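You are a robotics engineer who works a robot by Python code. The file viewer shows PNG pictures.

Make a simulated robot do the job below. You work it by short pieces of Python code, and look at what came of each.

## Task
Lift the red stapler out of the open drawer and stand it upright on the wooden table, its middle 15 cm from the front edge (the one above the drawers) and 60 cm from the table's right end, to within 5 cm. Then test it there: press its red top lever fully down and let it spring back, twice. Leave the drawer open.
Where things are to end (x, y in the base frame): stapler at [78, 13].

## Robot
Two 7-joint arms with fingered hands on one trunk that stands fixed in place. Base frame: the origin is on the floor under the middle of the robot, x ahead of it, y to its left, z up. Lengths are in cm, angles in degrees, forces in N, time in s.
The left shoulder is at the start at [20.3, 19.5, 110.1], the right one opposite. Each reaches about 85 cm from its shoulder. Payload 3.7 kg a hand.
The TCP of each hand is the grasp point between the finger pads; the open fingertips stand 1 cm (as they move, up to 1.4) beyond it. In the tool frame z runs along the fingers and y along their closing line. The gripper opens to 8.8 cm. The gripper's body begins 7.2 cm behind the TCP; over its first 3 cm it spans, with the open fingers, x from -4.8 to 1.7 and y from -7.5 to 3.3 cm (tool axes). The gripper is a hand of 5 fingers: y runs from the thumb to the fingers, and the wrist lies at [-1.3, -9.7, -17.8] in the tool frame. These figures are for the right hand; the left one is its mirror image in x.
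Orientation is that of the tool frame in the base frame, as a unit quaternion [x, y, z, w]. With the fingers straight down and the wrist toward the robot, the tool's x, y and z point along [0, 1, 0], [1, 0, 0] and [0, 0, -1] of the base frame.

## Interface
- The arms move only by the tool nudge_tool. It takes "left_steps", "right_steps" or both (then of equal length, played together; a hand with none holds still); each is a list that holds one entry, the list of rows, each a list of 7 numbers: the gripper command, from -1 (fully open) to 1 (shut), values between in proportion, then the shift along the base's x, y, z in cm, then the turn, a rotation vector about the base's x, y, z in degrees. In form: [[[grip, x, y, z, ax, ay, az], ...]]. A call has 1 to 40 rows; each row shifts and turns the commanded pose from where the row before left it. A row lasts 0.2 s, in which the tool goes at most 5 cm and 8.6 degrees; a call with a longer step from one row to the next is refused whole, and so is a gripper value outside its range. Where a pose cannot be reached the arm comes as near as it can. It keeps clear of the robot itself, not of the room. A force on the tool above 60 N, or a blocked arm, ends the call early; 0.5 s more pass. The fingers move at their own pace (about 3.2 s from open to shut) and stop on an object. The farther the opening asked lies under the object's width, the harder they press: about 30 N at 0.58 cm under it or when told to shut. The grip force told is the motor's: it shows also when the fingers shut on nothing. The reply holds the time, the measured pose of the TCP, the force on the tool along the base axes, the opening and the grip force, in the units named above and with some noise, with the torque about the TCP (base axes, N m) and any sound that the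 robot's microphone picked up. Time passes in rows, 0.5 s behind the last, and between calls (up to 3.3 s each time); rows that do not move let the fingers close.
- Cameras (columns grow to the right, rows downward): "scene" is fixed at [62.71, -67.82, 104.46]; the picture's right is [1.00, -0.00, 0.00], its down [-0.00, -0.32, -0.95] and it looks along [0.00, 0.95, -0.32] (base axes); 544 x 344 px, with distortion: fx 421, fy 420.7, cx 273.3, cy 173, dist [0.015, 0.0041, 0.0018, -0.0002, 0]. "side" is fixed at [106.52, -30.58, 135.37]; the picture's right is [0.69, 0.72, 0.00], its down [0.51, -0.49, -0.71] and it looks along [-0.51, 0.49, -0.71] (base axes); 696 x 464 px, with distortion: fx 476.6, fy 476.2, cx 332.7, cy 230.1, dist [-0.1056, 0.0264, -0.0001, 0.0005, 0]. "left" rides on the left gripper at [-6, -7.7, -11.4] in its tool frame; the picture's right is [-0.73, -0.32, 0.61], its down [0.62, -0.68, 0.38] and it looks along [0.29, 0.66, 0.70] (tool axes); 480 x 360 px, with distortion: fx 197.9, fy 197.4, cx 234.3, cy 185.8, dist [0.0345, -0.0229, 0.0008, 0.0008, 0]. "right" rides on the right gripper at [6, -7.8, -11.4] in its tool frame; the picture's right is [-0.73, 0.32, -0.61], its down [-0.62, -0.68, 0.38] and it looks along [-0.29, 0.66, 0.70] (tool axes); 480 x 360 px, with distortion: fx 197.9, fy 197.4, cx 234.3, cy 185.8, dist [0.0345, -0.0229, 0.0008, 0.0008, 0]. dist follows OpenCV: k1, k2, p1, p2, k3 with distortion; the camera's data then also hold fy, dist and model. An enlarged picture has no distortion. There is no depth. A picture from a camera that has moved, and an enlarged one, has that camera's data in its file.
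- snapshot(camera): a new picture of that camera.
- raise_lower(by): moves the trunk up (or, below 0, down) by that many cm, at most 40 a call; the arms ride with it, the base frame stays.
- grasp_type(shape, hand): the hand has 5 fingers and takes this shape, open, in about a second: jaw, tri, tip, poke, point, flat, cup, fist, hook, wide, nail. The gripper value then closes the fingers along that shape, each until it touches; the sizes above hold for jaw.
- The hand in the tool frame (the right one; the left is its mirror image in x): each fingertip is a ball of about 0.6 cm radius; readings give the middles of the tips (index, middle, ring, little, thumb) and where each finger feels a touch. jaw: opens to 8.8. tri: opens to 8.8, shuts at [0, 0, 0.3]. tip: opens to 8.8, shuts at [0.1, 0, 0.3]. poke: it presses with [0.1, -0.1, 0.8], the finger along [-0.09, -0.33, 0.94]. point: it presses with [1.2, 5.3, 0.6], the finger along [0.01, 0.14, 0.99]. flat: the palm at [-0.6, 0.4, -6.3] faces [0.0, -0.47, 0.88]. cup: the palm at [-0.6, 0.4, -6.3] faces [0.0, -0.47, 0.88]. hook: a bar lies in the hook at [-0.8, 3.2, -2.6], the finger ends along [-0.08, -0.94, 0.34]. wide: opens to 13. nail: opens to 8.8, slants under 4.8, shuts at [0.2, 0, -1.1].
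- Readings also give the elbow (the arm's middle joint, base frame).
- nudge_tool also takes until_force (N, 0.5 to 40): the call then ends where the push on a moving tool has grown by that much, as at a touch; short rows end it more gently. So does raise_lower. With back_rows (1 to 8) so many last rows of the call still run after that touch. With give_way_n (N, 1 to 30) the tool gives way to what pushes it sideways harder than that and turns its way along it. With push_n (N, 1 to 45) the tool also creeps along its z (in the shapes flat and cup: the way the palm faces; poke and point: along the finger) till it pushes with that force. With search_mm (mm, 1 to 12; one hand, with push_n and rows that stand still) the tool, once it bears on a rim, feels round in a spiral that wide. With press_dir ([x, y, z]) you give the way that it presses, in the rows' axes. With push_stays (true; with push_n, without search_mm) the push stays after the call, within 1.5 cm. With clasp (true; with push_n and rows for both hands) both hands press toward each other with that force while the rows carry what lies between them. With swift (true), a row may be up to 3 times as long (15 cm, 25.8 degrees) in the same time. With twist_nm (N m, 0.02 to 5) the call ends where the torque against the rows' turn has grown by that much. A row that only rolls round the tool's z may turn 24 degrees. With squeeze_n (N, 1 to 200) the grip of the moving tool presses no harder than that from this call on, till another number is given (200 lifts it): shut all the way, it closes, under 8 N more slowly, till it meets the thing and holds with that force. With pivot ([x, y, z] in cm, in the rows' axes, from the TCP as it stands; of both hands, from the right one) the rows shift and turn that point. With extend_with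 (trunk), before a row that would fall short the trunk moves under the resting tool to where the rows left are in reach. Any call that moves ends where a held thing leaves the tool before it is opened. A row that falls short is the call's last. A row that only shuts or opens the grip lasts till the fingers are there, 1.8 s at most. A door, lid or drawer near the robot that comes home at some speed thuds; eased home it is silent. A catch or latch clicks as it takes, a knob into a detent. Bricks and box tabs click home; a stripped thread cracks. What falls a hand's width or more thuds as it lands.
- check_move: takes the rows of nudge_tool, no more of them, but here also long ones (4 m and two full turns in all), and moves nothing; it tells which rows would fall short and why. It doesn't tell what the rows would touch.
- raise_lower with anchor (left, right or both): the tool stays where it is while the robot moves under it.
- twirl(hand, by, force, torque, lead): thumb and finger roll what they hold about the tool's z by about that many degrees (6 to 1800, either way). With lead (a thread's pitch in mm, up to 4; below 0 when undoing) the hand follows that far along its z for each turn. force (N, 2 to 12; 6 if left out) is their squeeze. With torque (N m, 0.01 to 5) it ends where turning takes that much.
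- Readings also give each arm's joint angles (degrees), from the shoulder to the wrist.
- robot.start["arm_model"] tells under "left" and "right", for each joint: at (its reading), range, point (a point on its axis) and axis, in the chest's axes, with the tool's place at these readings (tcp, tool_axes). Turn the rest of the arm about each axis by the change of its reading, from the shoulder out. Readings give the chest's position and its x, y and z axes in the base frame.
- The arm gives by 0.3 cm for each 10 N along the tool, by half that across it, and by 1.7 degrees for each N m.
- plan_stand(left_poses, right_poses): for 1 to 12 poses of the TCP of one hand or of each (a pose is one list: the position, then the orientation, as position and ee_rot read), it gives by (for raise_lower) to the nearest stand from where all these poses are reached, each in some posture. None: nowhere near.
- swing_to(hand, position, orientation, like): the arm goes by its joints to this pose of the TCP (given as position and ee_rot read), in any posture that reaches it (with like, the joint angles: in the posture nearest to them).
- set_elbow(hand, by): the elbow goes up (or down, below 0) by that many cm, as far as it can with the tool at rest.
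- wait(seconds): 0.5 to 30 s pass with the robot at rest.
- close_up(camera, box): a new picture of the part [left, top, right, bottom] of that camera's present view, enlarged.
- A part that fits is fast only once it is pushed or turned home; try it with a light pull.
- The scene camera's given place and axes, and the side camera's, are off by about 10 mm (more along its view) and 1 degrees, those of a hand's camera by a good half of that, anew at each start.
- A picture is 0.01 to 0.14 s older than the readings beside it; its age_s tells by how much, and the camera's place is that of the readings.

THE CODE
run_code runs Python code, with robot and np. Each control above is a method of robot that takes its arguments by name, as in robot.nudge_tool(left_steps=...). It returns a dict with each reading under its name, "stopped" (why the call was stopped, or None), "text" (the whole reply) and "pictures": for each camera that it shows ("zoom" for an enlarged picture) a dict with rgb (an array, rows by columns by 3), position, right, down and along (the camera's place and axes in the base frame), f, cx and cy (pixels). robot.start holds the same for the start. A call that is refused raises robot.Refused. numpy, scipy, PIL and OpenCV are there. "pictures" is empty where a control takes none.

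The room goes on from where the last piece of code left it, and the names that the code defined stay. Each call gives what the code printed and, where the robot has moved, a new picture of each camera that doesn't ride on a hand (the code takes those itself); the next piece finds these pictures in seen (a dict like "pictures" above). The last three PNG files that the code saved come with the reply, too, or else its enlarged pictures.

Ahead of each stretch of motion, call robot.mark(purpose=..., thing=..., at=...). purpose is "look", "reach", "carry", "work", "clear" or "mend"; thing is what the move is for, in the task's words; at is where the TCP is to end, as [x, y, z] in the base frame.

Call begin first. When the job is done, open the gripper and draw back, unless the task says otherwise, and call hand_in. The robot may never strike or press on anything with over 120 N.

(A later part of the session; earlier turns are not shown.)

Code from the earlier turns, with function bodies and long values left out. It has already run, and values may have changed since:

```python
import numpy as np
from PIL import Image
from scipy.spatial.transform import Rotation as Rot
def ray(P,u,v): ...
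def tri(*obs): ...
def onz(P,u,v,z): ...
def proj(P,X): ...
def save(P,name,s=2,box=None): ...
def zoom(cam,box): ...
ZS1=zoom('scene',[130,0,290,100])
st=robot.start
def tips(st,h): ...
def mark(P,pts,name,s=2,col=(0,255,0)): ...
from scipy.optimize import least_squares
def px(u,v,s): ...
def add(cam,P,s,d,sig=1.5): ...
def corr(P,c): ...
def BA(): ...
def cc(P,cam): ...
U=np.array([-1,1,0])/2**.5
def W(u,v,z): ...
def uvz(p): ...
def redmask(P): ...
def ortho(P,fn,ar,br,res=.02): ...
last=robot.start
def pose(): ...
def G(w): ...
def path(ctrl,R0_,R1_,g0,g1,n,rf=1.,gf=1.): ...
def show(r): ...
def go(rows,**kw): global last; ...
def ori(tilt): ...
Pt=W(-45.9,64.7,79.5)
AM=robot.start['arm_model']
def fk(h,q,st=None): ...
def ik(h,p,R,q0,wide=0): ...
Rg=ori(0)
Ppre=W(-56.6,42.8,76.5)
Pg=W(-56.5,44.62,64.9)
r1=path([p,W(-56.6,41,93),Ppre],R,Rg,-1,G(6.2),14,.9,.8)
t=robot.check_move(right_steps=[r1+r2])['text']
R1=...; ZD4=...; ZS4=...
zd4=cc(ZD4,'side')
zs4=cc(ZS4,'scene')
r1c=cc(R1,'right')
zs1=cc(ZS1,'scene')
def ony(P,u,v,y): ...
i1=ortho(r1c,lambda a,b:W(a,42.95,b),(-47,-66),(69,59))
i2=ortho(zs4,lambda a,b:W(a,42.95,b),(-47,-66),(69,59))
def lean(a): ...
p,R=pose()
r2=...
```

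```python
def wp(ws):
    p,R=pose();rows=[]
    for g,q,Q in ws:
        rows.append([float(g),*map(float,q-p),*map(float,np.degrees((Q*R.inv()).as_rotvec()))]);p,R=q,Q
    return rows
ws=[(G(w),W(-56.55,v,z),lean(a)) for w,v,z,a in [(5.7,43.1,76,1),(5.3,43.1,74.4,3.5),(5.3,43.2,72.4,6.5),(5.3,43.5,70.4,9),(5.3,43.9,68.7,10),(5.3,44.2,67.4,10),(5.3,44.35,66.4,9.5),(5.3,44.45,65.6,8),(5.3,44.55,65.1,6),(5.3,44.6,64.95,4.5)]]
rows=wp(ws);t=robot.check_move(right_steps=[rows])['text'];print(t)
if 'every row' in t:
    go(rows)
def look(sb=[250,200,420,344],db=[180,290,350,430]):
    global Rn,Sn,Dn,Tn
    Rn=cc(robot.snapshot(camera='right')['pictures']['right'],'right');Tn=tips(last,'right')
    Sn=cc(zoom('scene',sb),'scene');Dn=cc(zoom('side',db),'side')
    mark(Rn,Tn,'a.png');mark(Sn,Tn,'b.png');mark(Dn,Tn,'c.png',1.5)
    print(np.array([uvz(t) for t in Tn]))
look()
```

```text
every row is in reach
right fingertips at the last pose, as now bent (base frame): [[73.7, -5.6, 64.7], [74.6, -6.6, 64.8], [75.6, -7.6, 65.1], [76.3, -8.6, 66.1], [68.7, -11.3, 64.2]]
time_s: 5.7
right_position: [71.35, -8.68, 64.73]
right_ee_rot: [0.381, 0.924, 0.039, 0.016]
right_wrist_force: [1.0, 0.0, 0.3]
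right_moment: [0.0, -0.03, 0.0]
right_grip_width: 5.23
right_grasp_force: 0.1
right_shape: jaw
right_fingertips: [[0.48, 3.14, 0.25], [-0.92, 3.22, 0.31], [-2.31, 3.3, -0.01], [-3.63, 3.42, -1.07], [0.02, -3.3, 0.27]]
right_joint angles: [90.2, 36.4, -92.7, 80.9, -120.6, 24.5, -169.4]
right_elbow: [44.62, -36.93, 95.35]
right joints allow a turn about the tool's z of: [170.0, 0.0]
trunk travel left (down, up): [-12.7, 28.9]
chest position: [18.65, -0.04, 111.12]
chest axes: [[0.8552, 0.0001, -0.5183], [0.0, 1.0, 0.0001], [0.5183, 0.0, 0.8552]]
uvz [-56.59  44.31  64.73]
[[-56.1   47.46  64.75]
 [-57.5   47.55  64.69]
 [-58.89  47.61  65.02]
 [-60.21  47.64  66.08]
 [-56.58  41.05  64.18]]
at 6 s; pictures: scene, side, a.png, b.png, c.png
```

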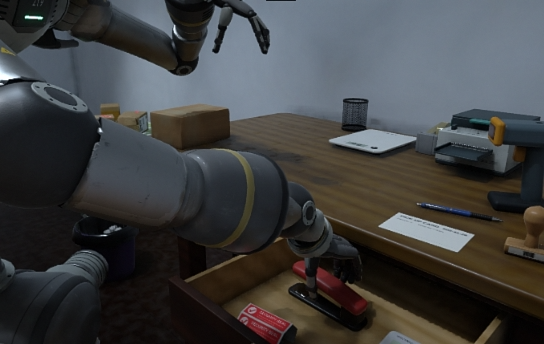

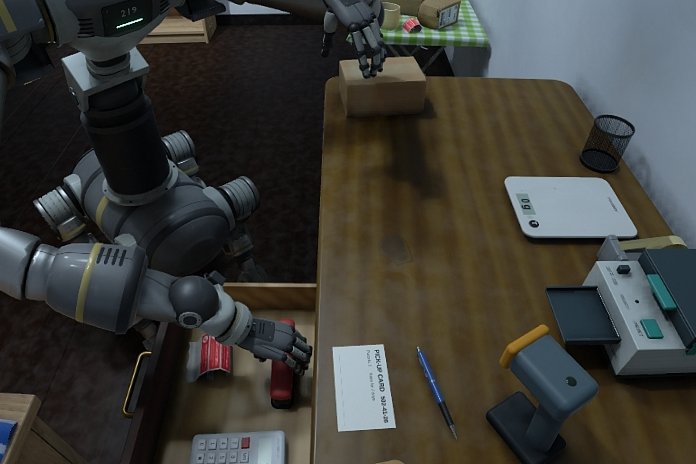

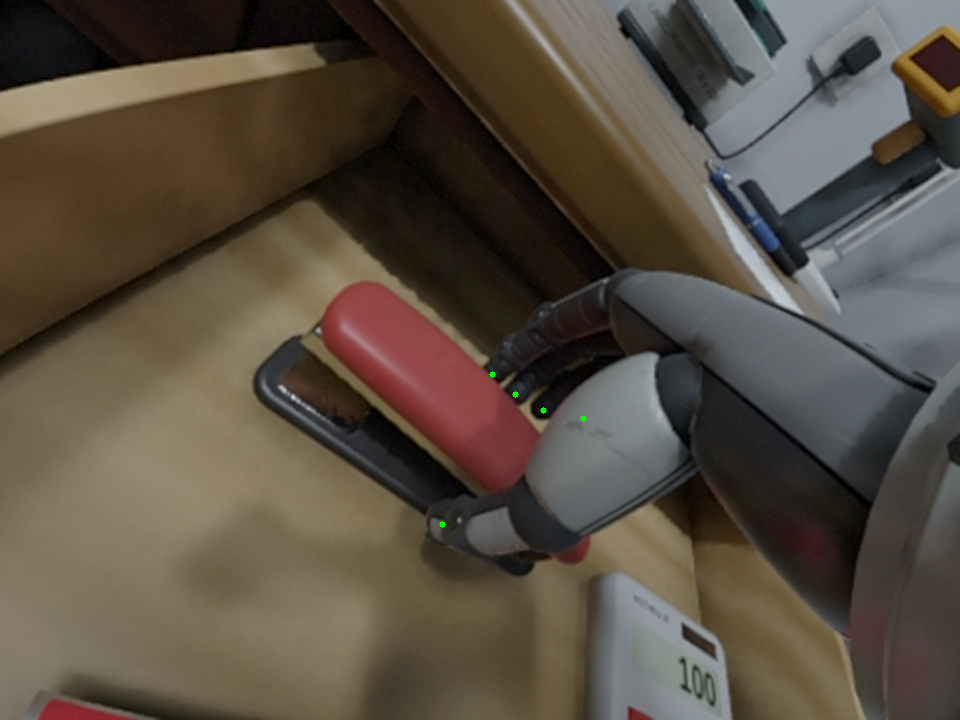

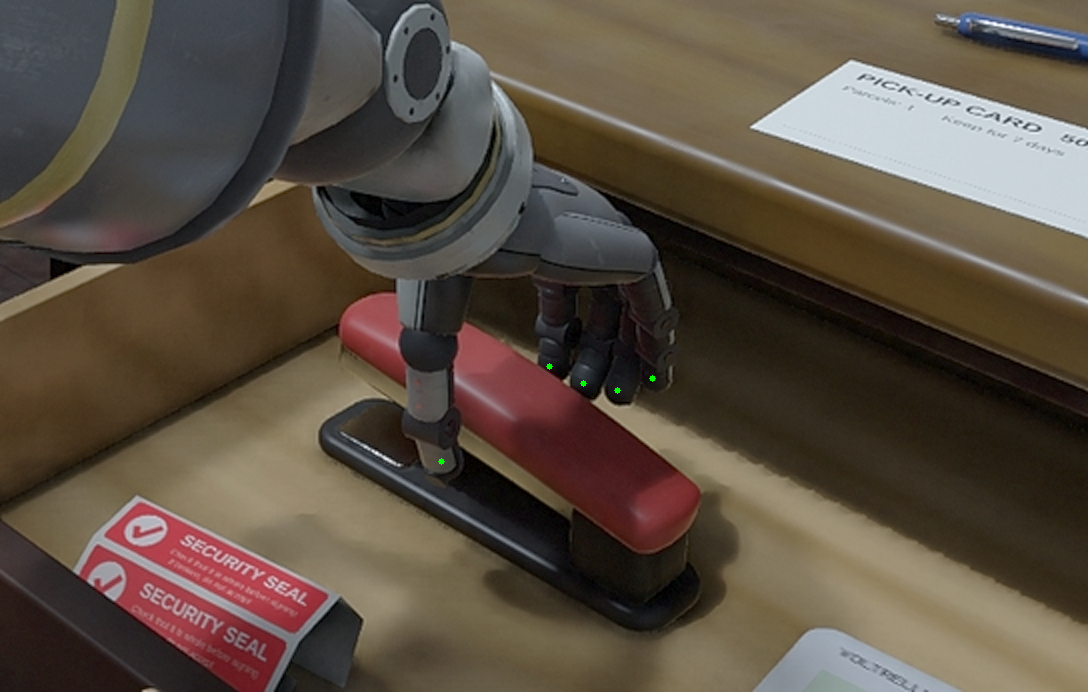

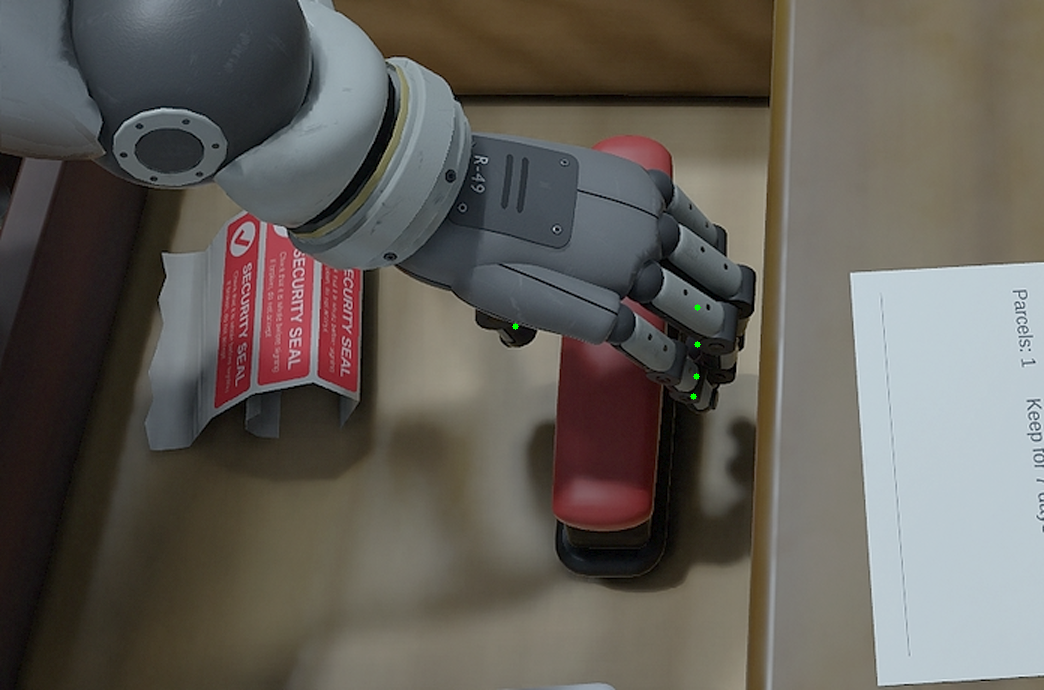

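```python
d=W(0,.25,.3);rv=U*1.5
go([[G(4.4),*map(float,d),*map(float,rv)],[1,0,0,0,0,0,0]],squeeze_n=25)
look()
```

```text
time_s: 7.5
right_position: [71.57, -8.39, 64.99]
right_ee_rot: [0.38, 0.925, 0.026, 0.011]
right_wrist_force: [0.1, -0.3, 0.5]
right_moment: [-0.03, 0.03, 0.09]
right_grip_width: 2.47
right_grasp_force: 24.8
right_shape: jaw
right_fingertips: [[0.38, 2.03, 0.32], [-1.05, 2.01, 0.24], [-2.32, 1.98, 0.01], [-3.59, 1.63, -1.05], [0.07, -2.23, 0.18]]
right_touch: [[0.4, 1.74, 0.27], [-1.01, 1.68, 0.3], [-2.29, 1.57, 0.08], -, [-0.01, -1.93, 0.34]]
right_joint angles: [92.4, 35.6, -95.0, 80.5, -118.9, 25.5, -169.0]
right_elbow: [45.51, -36.11, 96.0]
right joints allow a turn about the tool's z of: [170.0, 0.0]
trunk travel left (down, up): [-12.7, 28.9]
chest position: [18.67, -0.03, 111.11]
chest axes: [[0.855, 0.0, -0.5187], [0.0, 1.0, 0.0], [0.5187, 0.0, 0.855]]
uvz [-56.54  44.68  64.99]
[[-56.15  46.72  64.78]
 [-57.58  46.7   64.86]
 [-58.85  46.67  65.09]
 [-60.12  46.26  66.13]
 [-56.48  42.46  64.68]]
at 7 s; pictures: scene, side, a.png, b.png, c.png
```

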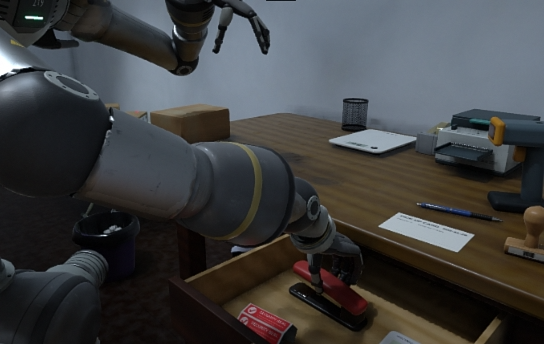

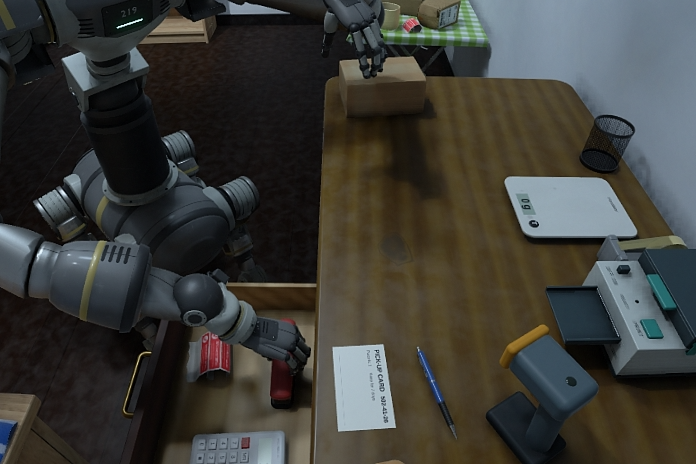

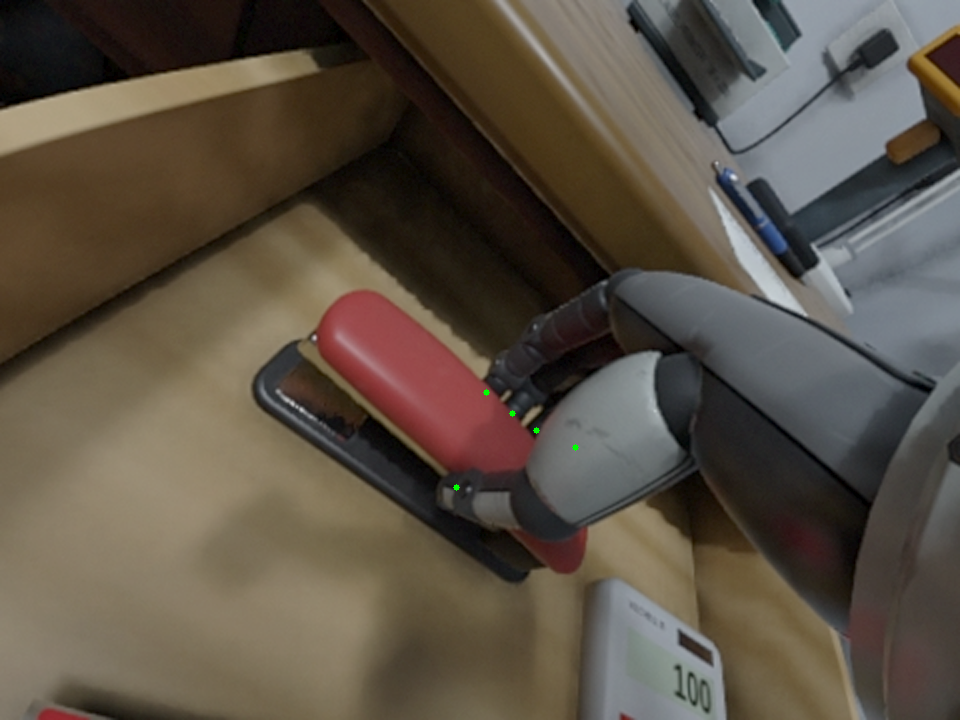

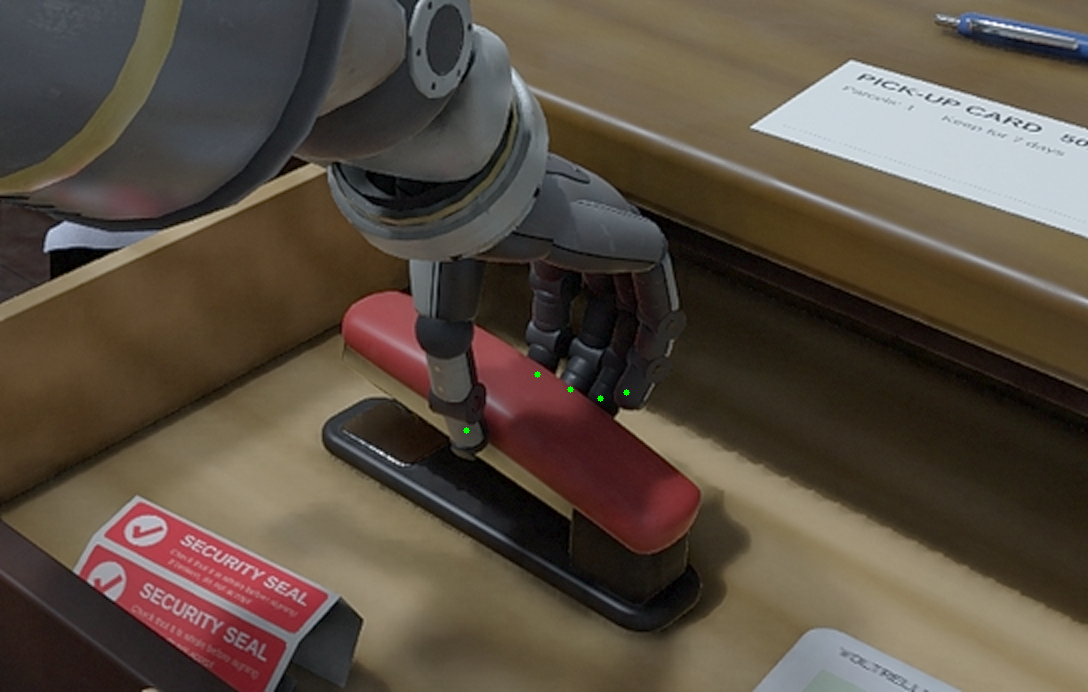

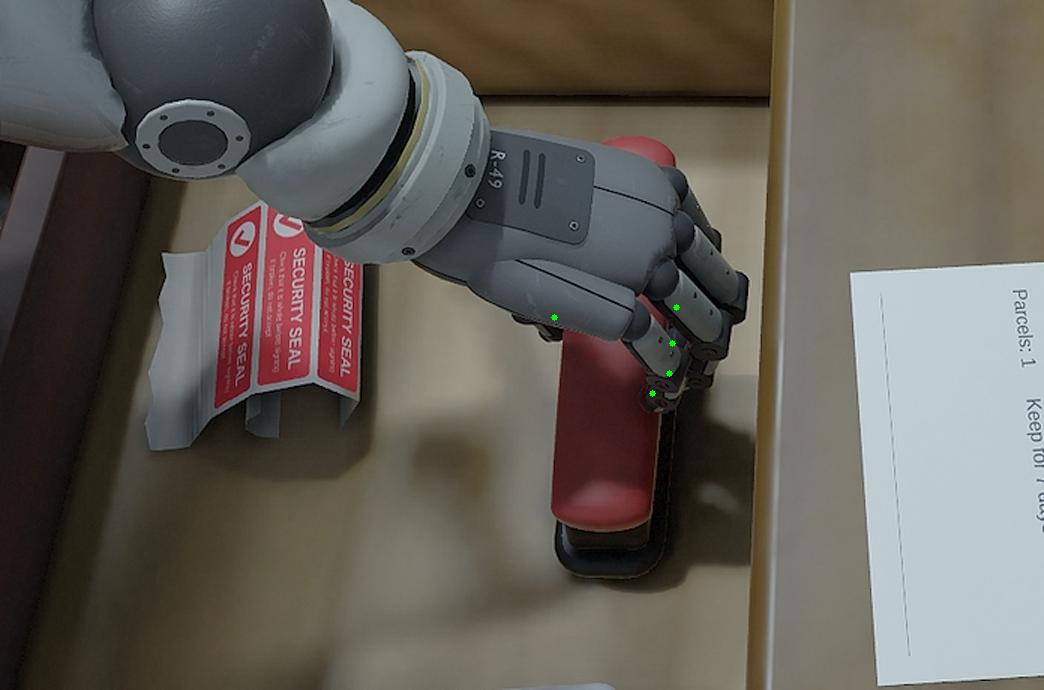

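```python
p,R=pose();Pplace=W(-45.7,64.7,78.55)
robot.mark(purpose='carry',thing='red stapler',at=[float(x) for x in Pplace])
Pup=W(-56.2,42.8,76)
ra=path([p,p+W(0,-.3,1),W(-56.5,42.8,69),Pup],R,R,1,1,9)
rb=path([Pup,W(-55.5,42.8,84.5),W(-45.7,64.7,85.5),Pplace+W(0,0,1.3)],R,R,1,1,14)
t=robot.check_move(right_steps=[ra+rb])['text'];print(t)
if 'every row' in t:
    go(ra);look([230,150,440,320])
```

```text
every row is in reach
right fingertips at the last pose, as now bent (base frame): [[79.2, 15.1, 79.7], [80.2, 14.1, 79.7], [81.1, 13.2, 80.0], [81.7, 11.9, 81.0], [76.5, 11.8, 79.6]]
time_s: 9.6
right_position: [70.03, -9.43, 76.01]
right_ee_rot: [0.381, 0.924, 0.027, 0.01]
right_wrist_force: [0.0, -0.1, -2.0]
right_moment: [0.01, 0.01, 0.01]
right_grip_width: 2.35
right_grasp_force: 25.1
right_shape: jaw
right_fingertips: [[0.38, 2.03, 0.32], [-1.05, 2.01, 0.24], [-2.27, 1.97, 0.01], [-3.58, 1.48, -0.9], [0.07, -2.23, 0.18]]
right_touch: [[0.42, 1.72, 0.35], [-0.97, 1.58, 0.3], [-2.21, 1.68, 0.08], -, [0.06, -1.93, 0.29]]
right_joint angles: [106.8, 44.7, -99.5, 98.8, -117.5, 33.5, -159.3]
right_elbow: [44.87, -40.69, 103.24]
right joints allow a turn about the tool's z of: [360.0, 0.0]
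trunk travel left (down, up): [-12.7, 28.9]
chest position: [18.69, -0.03, 111.11]
chest axes: [[0.855, 0.0, -0.5186], [0.0, 1.0, 0.0], [0.5186, 0.0, 0.855]]
uvz [-56.19  42.85  76.01]
[[-55.8   44.89  75.81]
 [-57.23  44.87  75.88]
 [-58.45  44.83  76.11]
 [-59.76  44.29  76.99]
 [-56.12  40.63  75.7 ]]
at 10 s; pictures: scene, side, a.png, b.png, c.png
```

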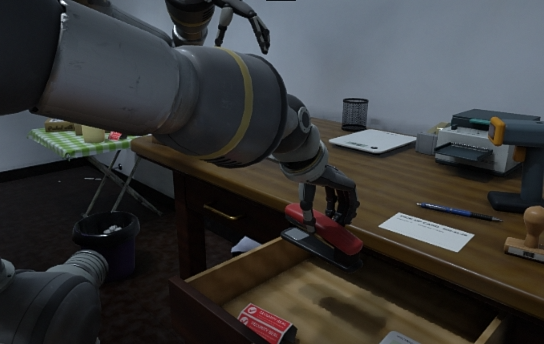

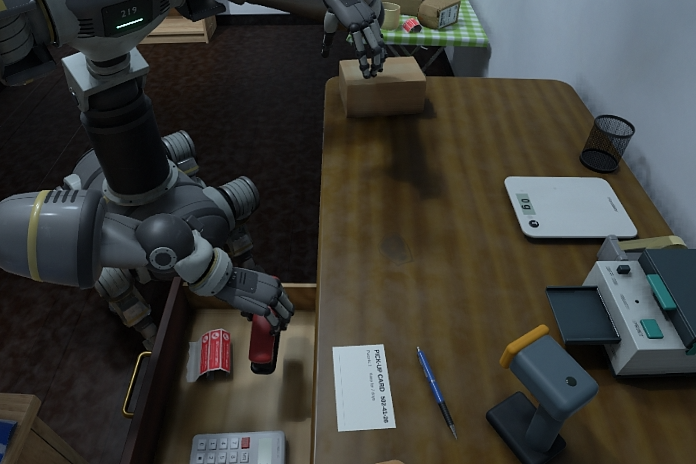

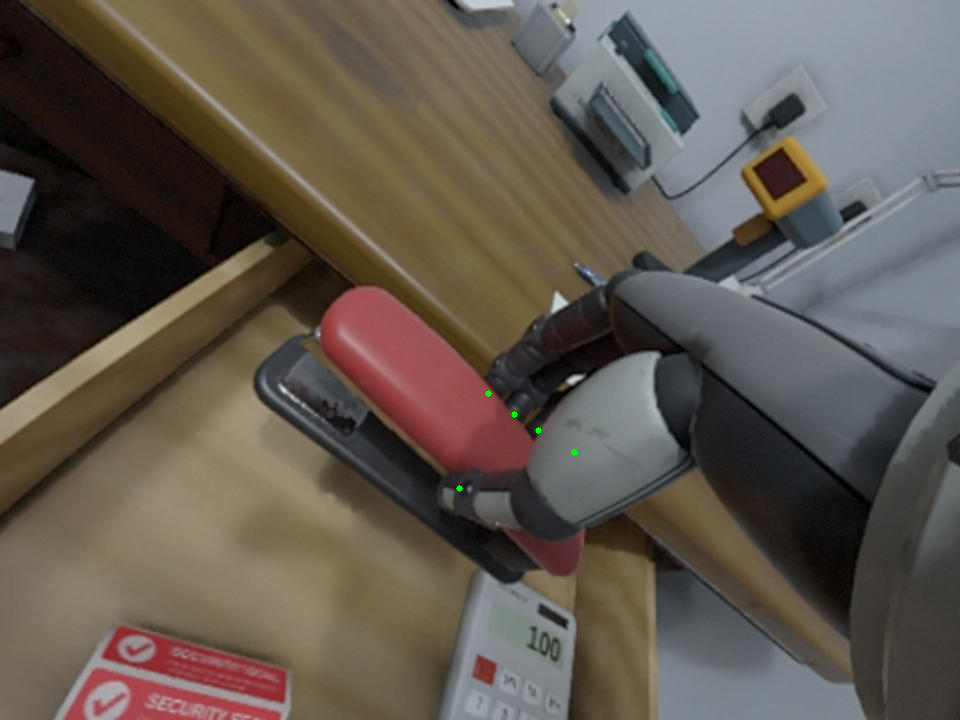

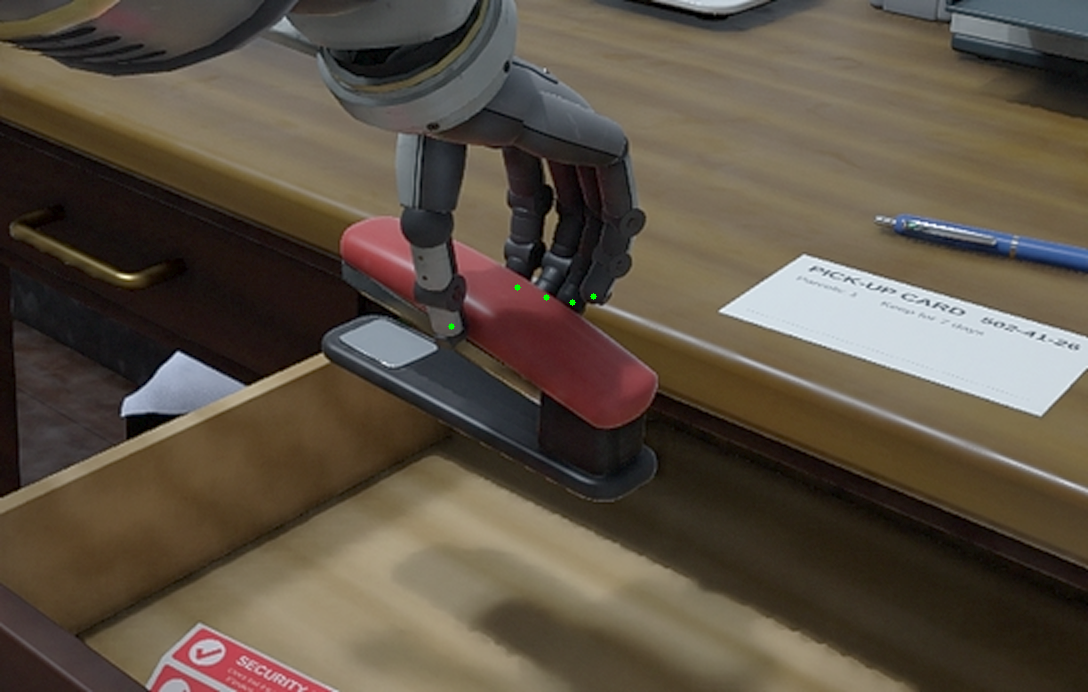

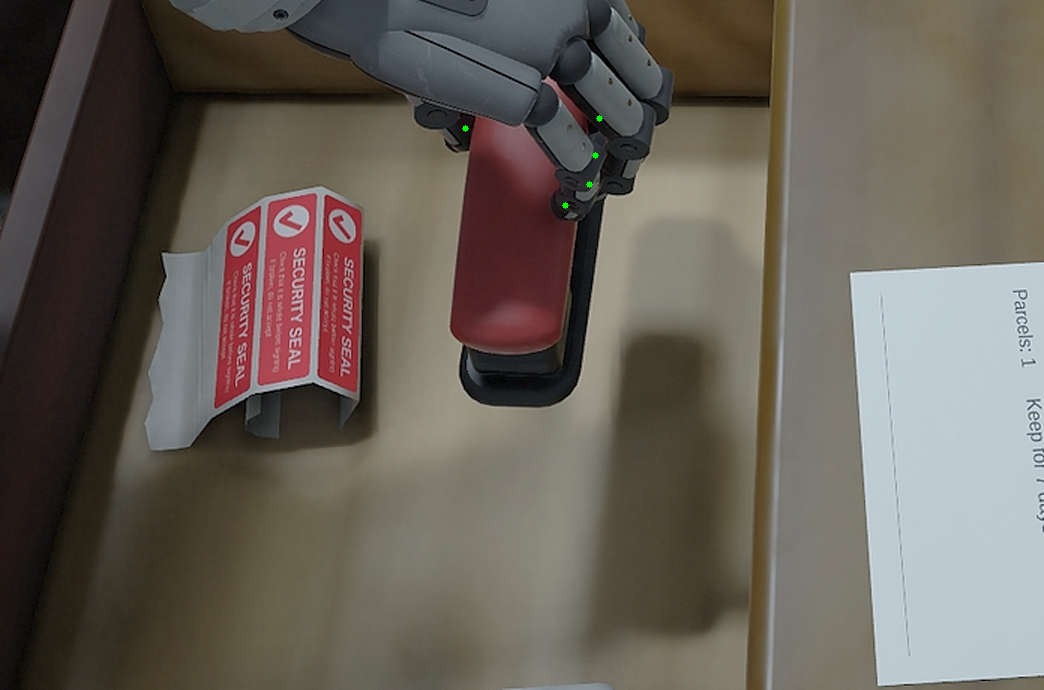

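```python
go(rb)
if not last['stopped']:
    go([[1,0,0,-.35,0,0,0]]*2+[[1,0,0,-.2,0,0,0]]*7,until_force=2.5)
look([300,110,450,215],[340,170,490,300])
```

```text
time_s: 12.9
right_position: [78.1, 13.42, 79.85]
right_ee_rot: [0.38, 0.925, 0.026, 0.011]
right_wrist_force: [0.4, 0.8, -2.6]
right_moment: [-0.01, -0.01, -0.04]
right_grip_width: 2.36
right_grasp_force: 25.0
right_shape: jaw
right_fingertips: [[0.38, 2.03, 0.32], [-1.05, 2.01, 0.24], [-2.31, 1.96, 0.0], [-3.58, 1.48, -0.9], [-0.07, -2.23, 0.2]]
right_touch: [[0.36, 1.69, 0.3], [-1.07, 1.64, 0.26], [-2.29, 1.72, 0.07], -, [-0.09, -1.89, 0.21]]
right_joint angles: [109.7, 4.3, -95.1, 60.9, -109.8, 40.3, -160.8]
right_elbow: [52.94, -18.79, 103.12]
right joints allow a turn about the tool's z of: [90.0, 0.0]
trunk travel left (down, up): [-12.7, 28.9]
chest position: [18.71, -0.03, 111.09]
chest axes: [[0.8546, 0.0, -0.5193], [0.0, 1.0, 0.0], [0.5193, 0.0, 0.8546]]
uvz [-45.74  64.71  79.85]
time_s: 15.3
right_position: [78.18, 13.24, 78.23]
right_ee_rot: [0.38, 0.925, 0.026, 0.011]
right_wrist_force: [0.7, 0.7, -1.7]
right_moment: [-0.01, 0.0, 0.03]
right_grip_width: 2.36
right_grasp_force: 25.1
right_shape: jaw
right_fingertips: [[0.38, 2.03, 0.32], [-1.05, 2.01, 0.24], [-2.31, 1.96, 0.0], [-3.58, 1.48, -0.9], [-0.07, -2.23, 0.2]]
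right_touch: [[0.39, 1.62, 0.29], [-1.01, 1.66, 0.3], [-2.27, 1.67, 0.06], -, [-0.04, -1.91, 0.35]]
right_joint angles: [108.3, 3.8, -95.6, 59.6, -110.4, 39.0, -161.1]
right_elbow: [52.78, -18.56, 102.24]
right joints allow a turn about the tool's z of: [80.0, 0.0]
trunk travel left (down, up): [-12.7, 28.9]
chest position: [18.7, -0.03, 111.08]
chest axes: [[0.8545, 0.0, -0.5195], [0.0, 1.0, 0.0], [0.5195, 0.0, 0.8545]]
stopped in row 9 (right hand): the force on the tool changed by as much as was asked; the commanded pose now lies on the row's line, as far along as the tool got
uvz [-45.92  64.64  78.23]
[[-45.53  66.69  78.02]
 [-46.96  66.67  78.1 ]
 [-48.22  66.61  78.34]
 [-49.49  66.09  79.21]
 [-46.    62.43  77.9 ]]
at 15 s; pictures: scene, side, a.png, b.png, c.png
```

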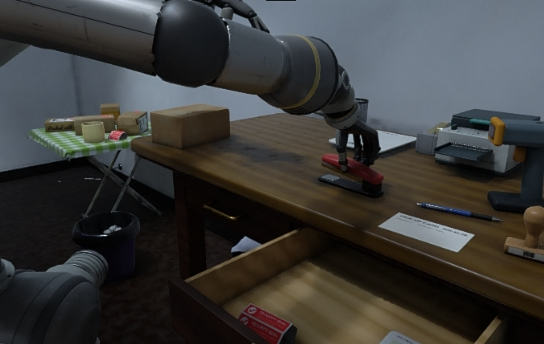

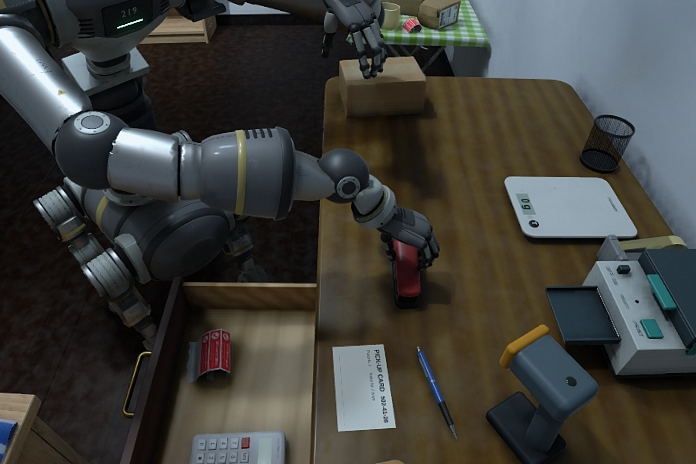

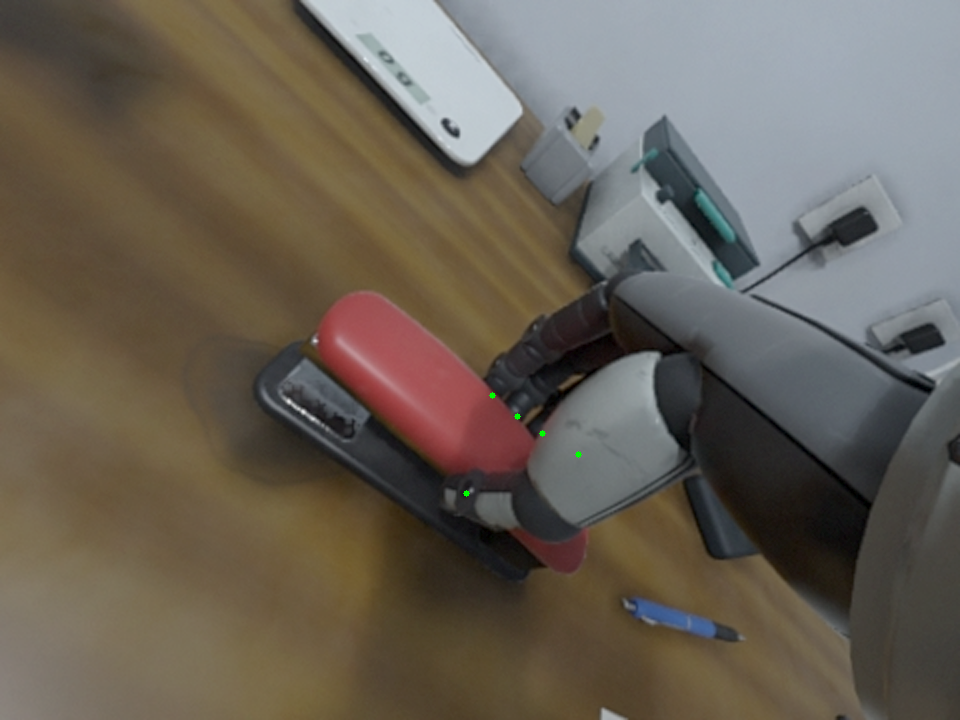

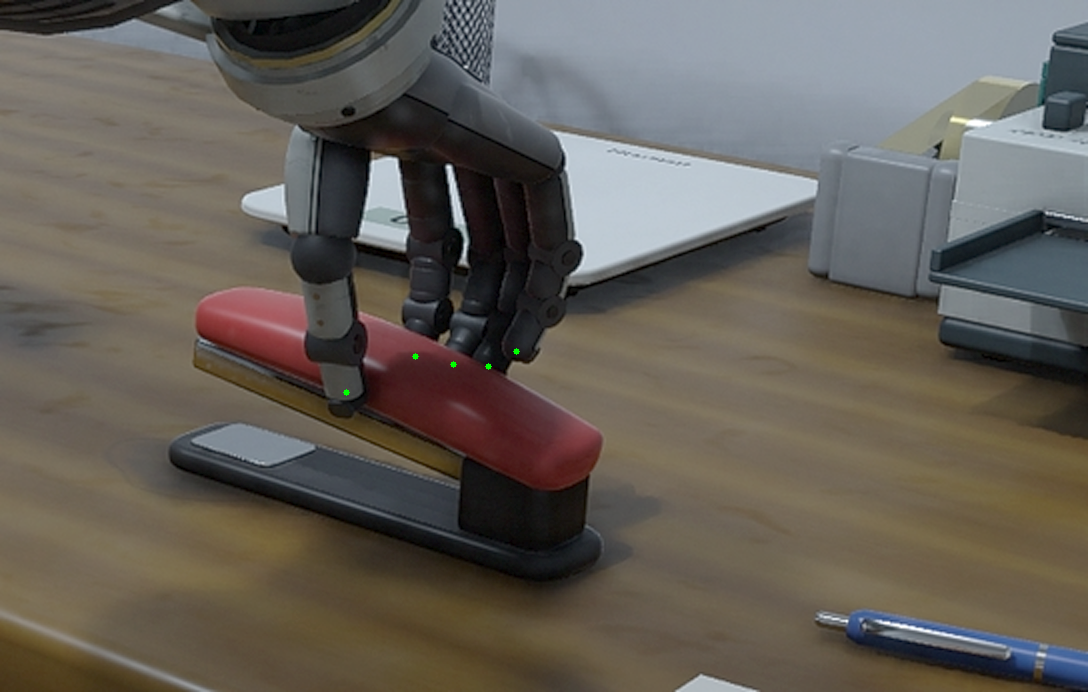

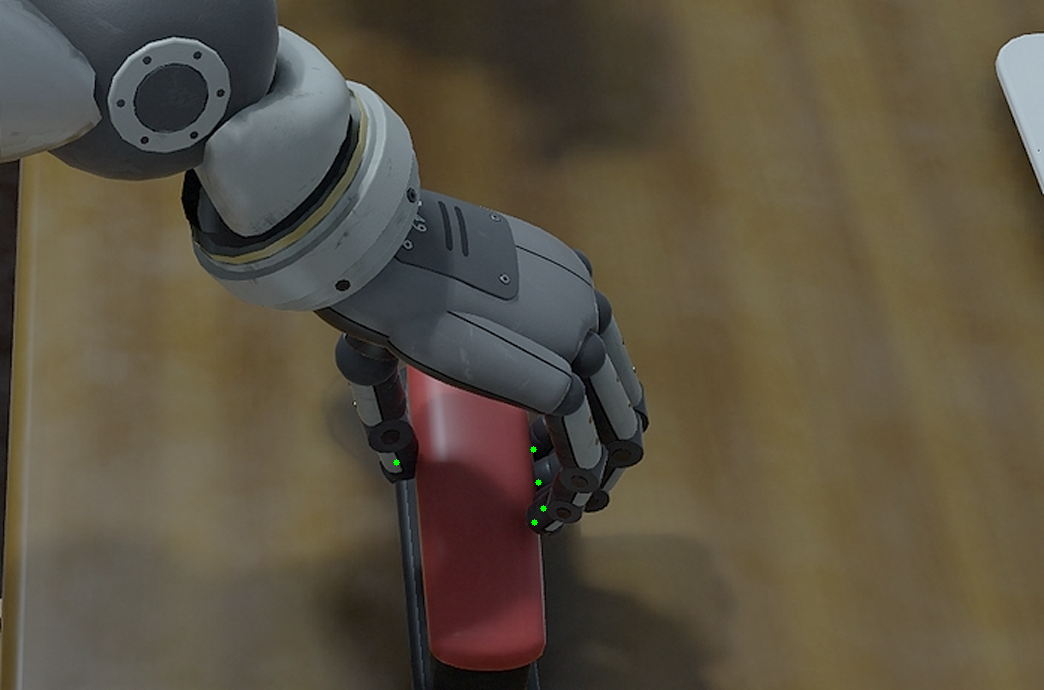

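```python
p,R=pose();Pab=W(-41.0,64.7,83.2);Rp=lean(-15)
ro=[[G(5.5),0,0,0,0,0,0]]
rr=path([p,p+W(0,0,4.5),Pab],R,R,G(5.5),G(5.5),8)
rv=np.degrees((Rp*R.inv()).as_rotvec())
for r_,w in zip(rr,[0,0,.08,.19,.25,.24,.17,.07]): r_[4:]=map(float,rv*w)
t=robot.check_move(right_steps=[ro+rr+[[0,0,0,-4,0,0,0]]*2])['text'];print(t)
if 'every row' in t:
    robot.mark(purpose='clear',thing='red stapler',at=[float(x) for x in Pab])
    go(ro+rr)
    robot.mark(purpose='reach',thing="stapler's red top lever",at=[float(x) for x in W(-41,64.7,80.4)])
    last=robot.grasp_type(shape='poke',hand='right');show(last)
    look([290,105,440,210],[330,170,490,320])
```

```text
every row is in reach
right fingertips at the last pose, as now bent (base frame): [[75.6, 18.5, 74.4], [76.6, 17.5, 74.4], [77.6, 16.7, 74.7], [78.4, 15.6, 75.8], [73.1, 15.3, 75.6]]
time_s: 18.4
right_position: [74.58, 16.88, 83.46]
right_ee_rot: [0.382, 0.915, -0.122, -0.051]
right_wrist_force: [1.1, 0.7, -0.8]
right_moment: [0.01, 0.0, 0.02]
right_grip_width: 5.53
right_grasp_force: 0.1
right_shape: jaw
right_fingertips: [[0.52, 3.32, 0.45], [-0.88, 3.29, 0.29], [-2.23, 3.32, 0.01], [-3.53, 3.49, -1.0], [-0.03, -3.49, 0.26]]
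right_joint angles: [115.2, -9.9, -93.5, 45.2, -97.0, 62.5, -168.0]
right_elbow: [52.56, -10.77, 106.42]
right joints allow a turn about the tool's z of: [50.0, 0.0]
trunk travel left (down, up): [-12.7, 28.9]
chest position: [18.68, -0.02, 111.09]
chest axes: [[0.8547, -0.0001, -0.5191], [0.0, 1.0, -0.0002], [0.5191, 0.0001, 0.8547]]
uvz [-40.8   64.67  83.46]
time_s: 20.0
right_position: [74.59, 16.83, 83.43]
right_ee_rot: [0.382, 0.915, -0.121, -0.05]
right_wrist_force: [0.6, -1.0, -0.1]
right_moment: [-0.02, 0.01, -0.02]
right_grip_width: 0.01
right_grasp_force: 0.1
right_shape: poke
right_fingertips: [[0.23, 0.26, 0.28], [-0.86, -0.23, -3.51], [-2.15, -0.54, -4.3], [-3.24, -0.76, -4.69], [0.91, 0.15, -3.32]]
right_joint angles: [115.1, -9.8, -93.6, 45.4, -97.0, 62.4, -167.9]
right_elbow: [52.13, -11.07, 106.24]
trunk travel left (down, up): [-12.7, 28.9]
chest position: [18.68, -0.03, 111.09]
chest axes: [[0.8547, 0.0, -0.5192], [0.0, 1.0, 0.0], [0.5192, 0.0, 0.8547]]
uvz [-40.84  64.64  83.43]
[[-40.61  64.82  83.09]
 [-41.7   65.33  86.88]
 [-42.99  65.23  87.72]
 [-44.08  65.11  88.16]
 [-39.94  65.66  86.6 ]]
at 20 s; pictures: scene, side, a.png, b.png, c.png
```

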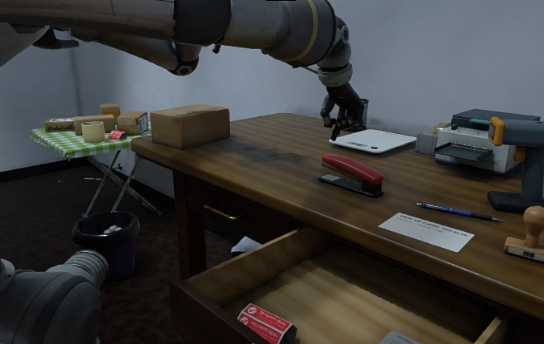

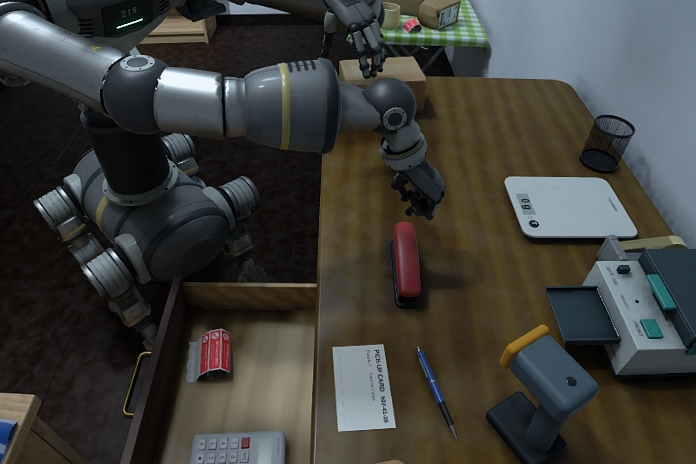

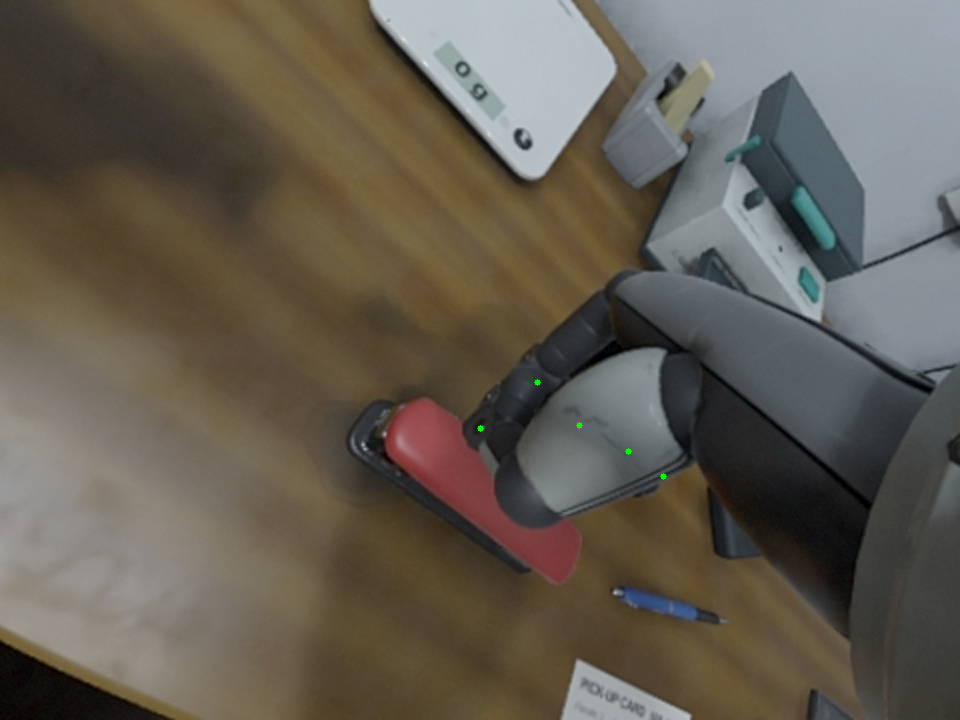

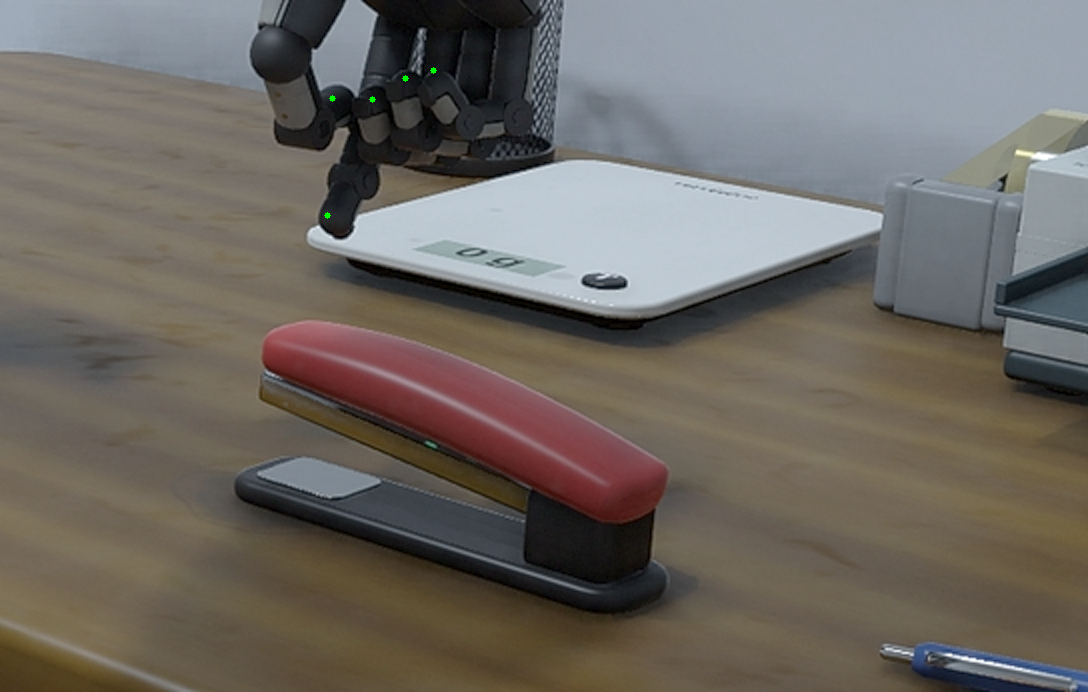

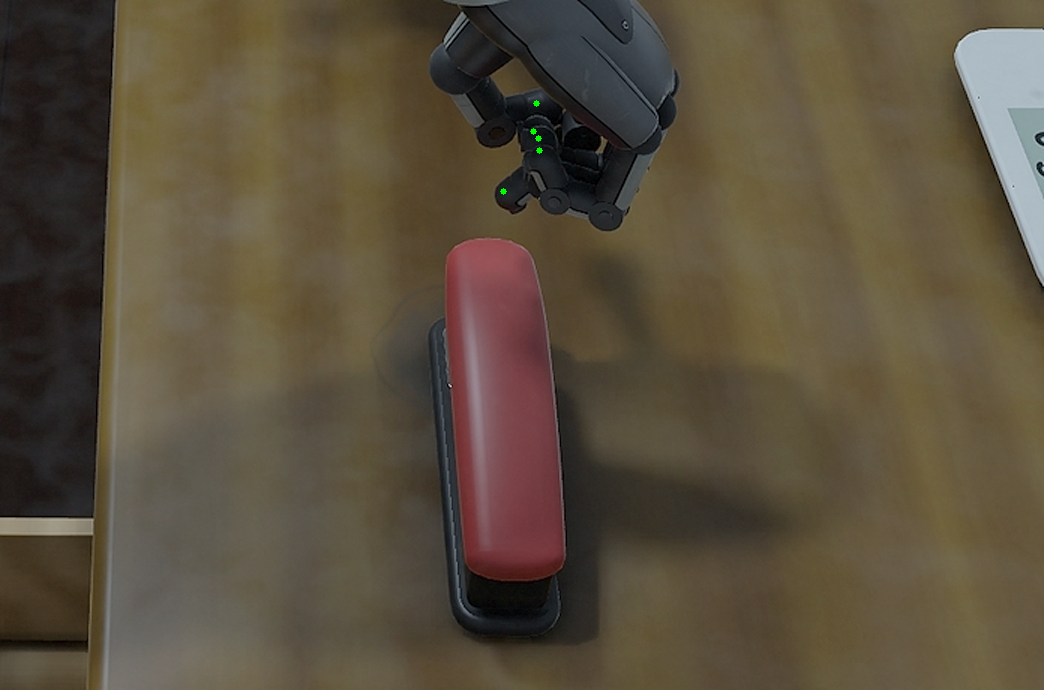

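```python
Srest,Drest=Sn,Dn
Image.fromarray(np.vstack([ortho(Sn,lambda a,b:W(a,63.7,b),(-36,-55),(85,72)),ortho(Dn,lambda a,b:W(a,b,78.8),(-36,-55),(68.5,61))])).save('a.png')
print(uvz(tri((Sn,*px(334,218,2)),(Dn,*px(510,195,1.5)))[0]))
```

```text
[-40.69  65.05  82.97]
at 20 s; pictures: a.png
```

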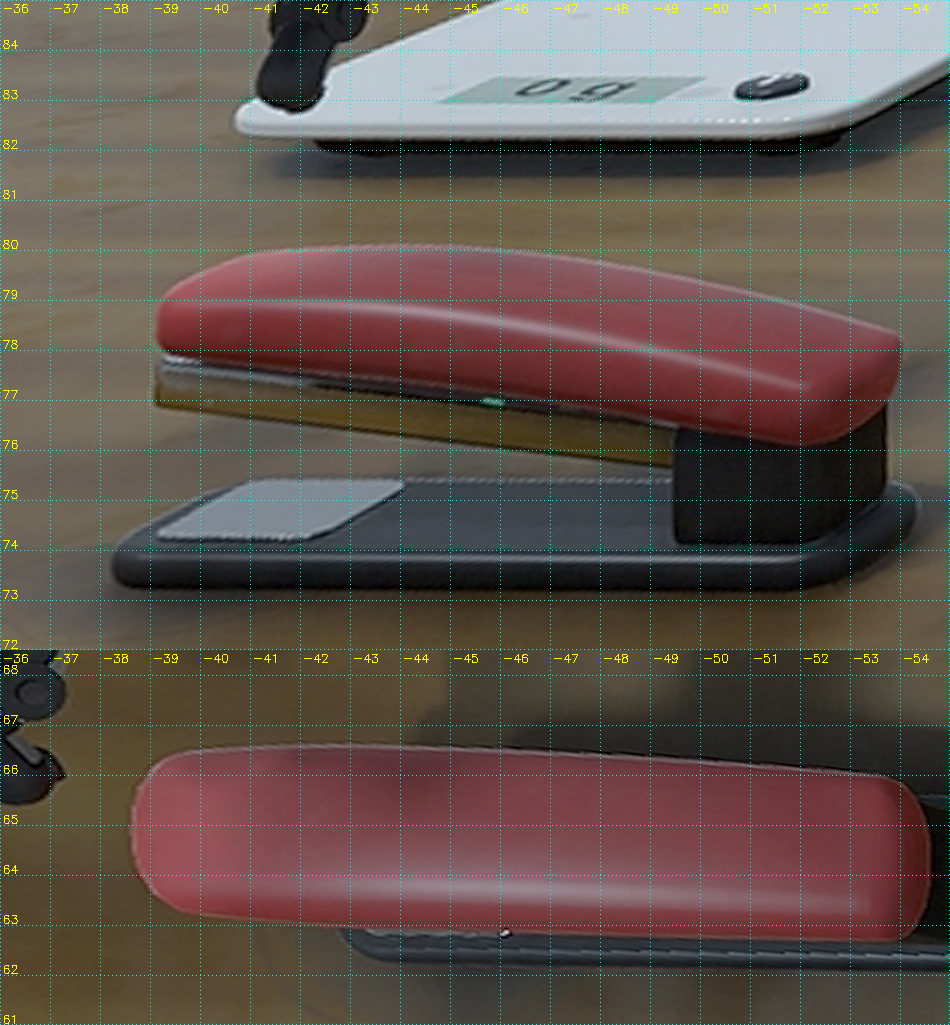

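```python
def row(u,v,z,g=1): return [g,*map(float,W(u,v,z)),0,0,0]
robot.mark(purpose='work',thing="stapler's red top lever",at=[float(x) for x in W(-41,64.6,77.8)])
rows=[row(-.25,-.03,-.9),row(-.3,-.03,-1.2),row(-.1,0,-.8)]+[row(.1,0,-.45)]*4+[row(.02,0,-.22)]*11
go(rows,until_force=28)
look([290,105,440,210],[330,170,490,320])
print(last.keys())
```

```text
time_s: 24.8
right_position: [74.7, 17.19, 78.24]
right_ee_rot: [0.381, 0.916, -0.117, -0.05]
right_wrist_force: [-5.6, -3.6, 13.7]
right_moment: [-0.06, 0.12, 0.02]
right_grip_width: 0.01
right_grasp_force: 0.0
right_shape: poke
right_fingertips: [[0.32, -0.42, 0.07], [-0.83, -0.24, -3.89], [-2.08, -0.61, -4.53], [-3.09, -0.71, -5.22], [0.52, -0.4, -3.33]]
right_touch: [[0.06, -0.19, 0.7], -, -, -, -]
right_joint angles: [109.8, -13.5, -94.8, 37.2, -97.9, 57.8, -172.2]
right_elbow: [51.04, -8.65, 103.38]
right joints allow a turn about the tool's z of: [40.0, 0.0]
trunk travel left (down, up): [-12.7, 28.9]
chest position: [18.39, 0.03, 111.06]
chest axes: [[0.8553, 0.0003, -0.5181], [0.0, 1.0, 0.0006], [0.5181, -0.0005, 0.8553]]
heard: thud
stopped in row 18 (right hand): the force on the tool changed by as much as was asked; the commanded pose now lies on the row's line, as far along as the tool got
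uvz [-40.67  64.98  78.24]
[[-40.34  64.55  78.28]
 [-41.51  65.72  82.06]
 [-42.76  65.52  82.77]
 [-43.77  65.6   83.46]
 [-40.16  65.43  81.56]]
dict_keys(['stopped', 'text', 'time_s', 'left_position', 'left_ee_rot', 'left_wrist_force', 'left_moment', 'left_grip_width', 'left_grasp_force', 'left_shape', 'left_fingertips', 'left_joint angles', 'left_elbow', 'right_position', 'right_ee_rot', 'right_wrist_force', 'right_moment', 'right_grip_width', 'right_grasp_force', 'right_shape', 'right_fingertips', 'right_touch', 'right_joint angles', 'right_elbow', "right joints allow a turn about the tool's z of", 'trunk travel left (down, up)', 'chest position', 'chest axes', 'heard', 'stopped in row 18 (right hand)', 'pictures'])
at 25 s; pictures: scene, side, a.png, b.png, c.png
```

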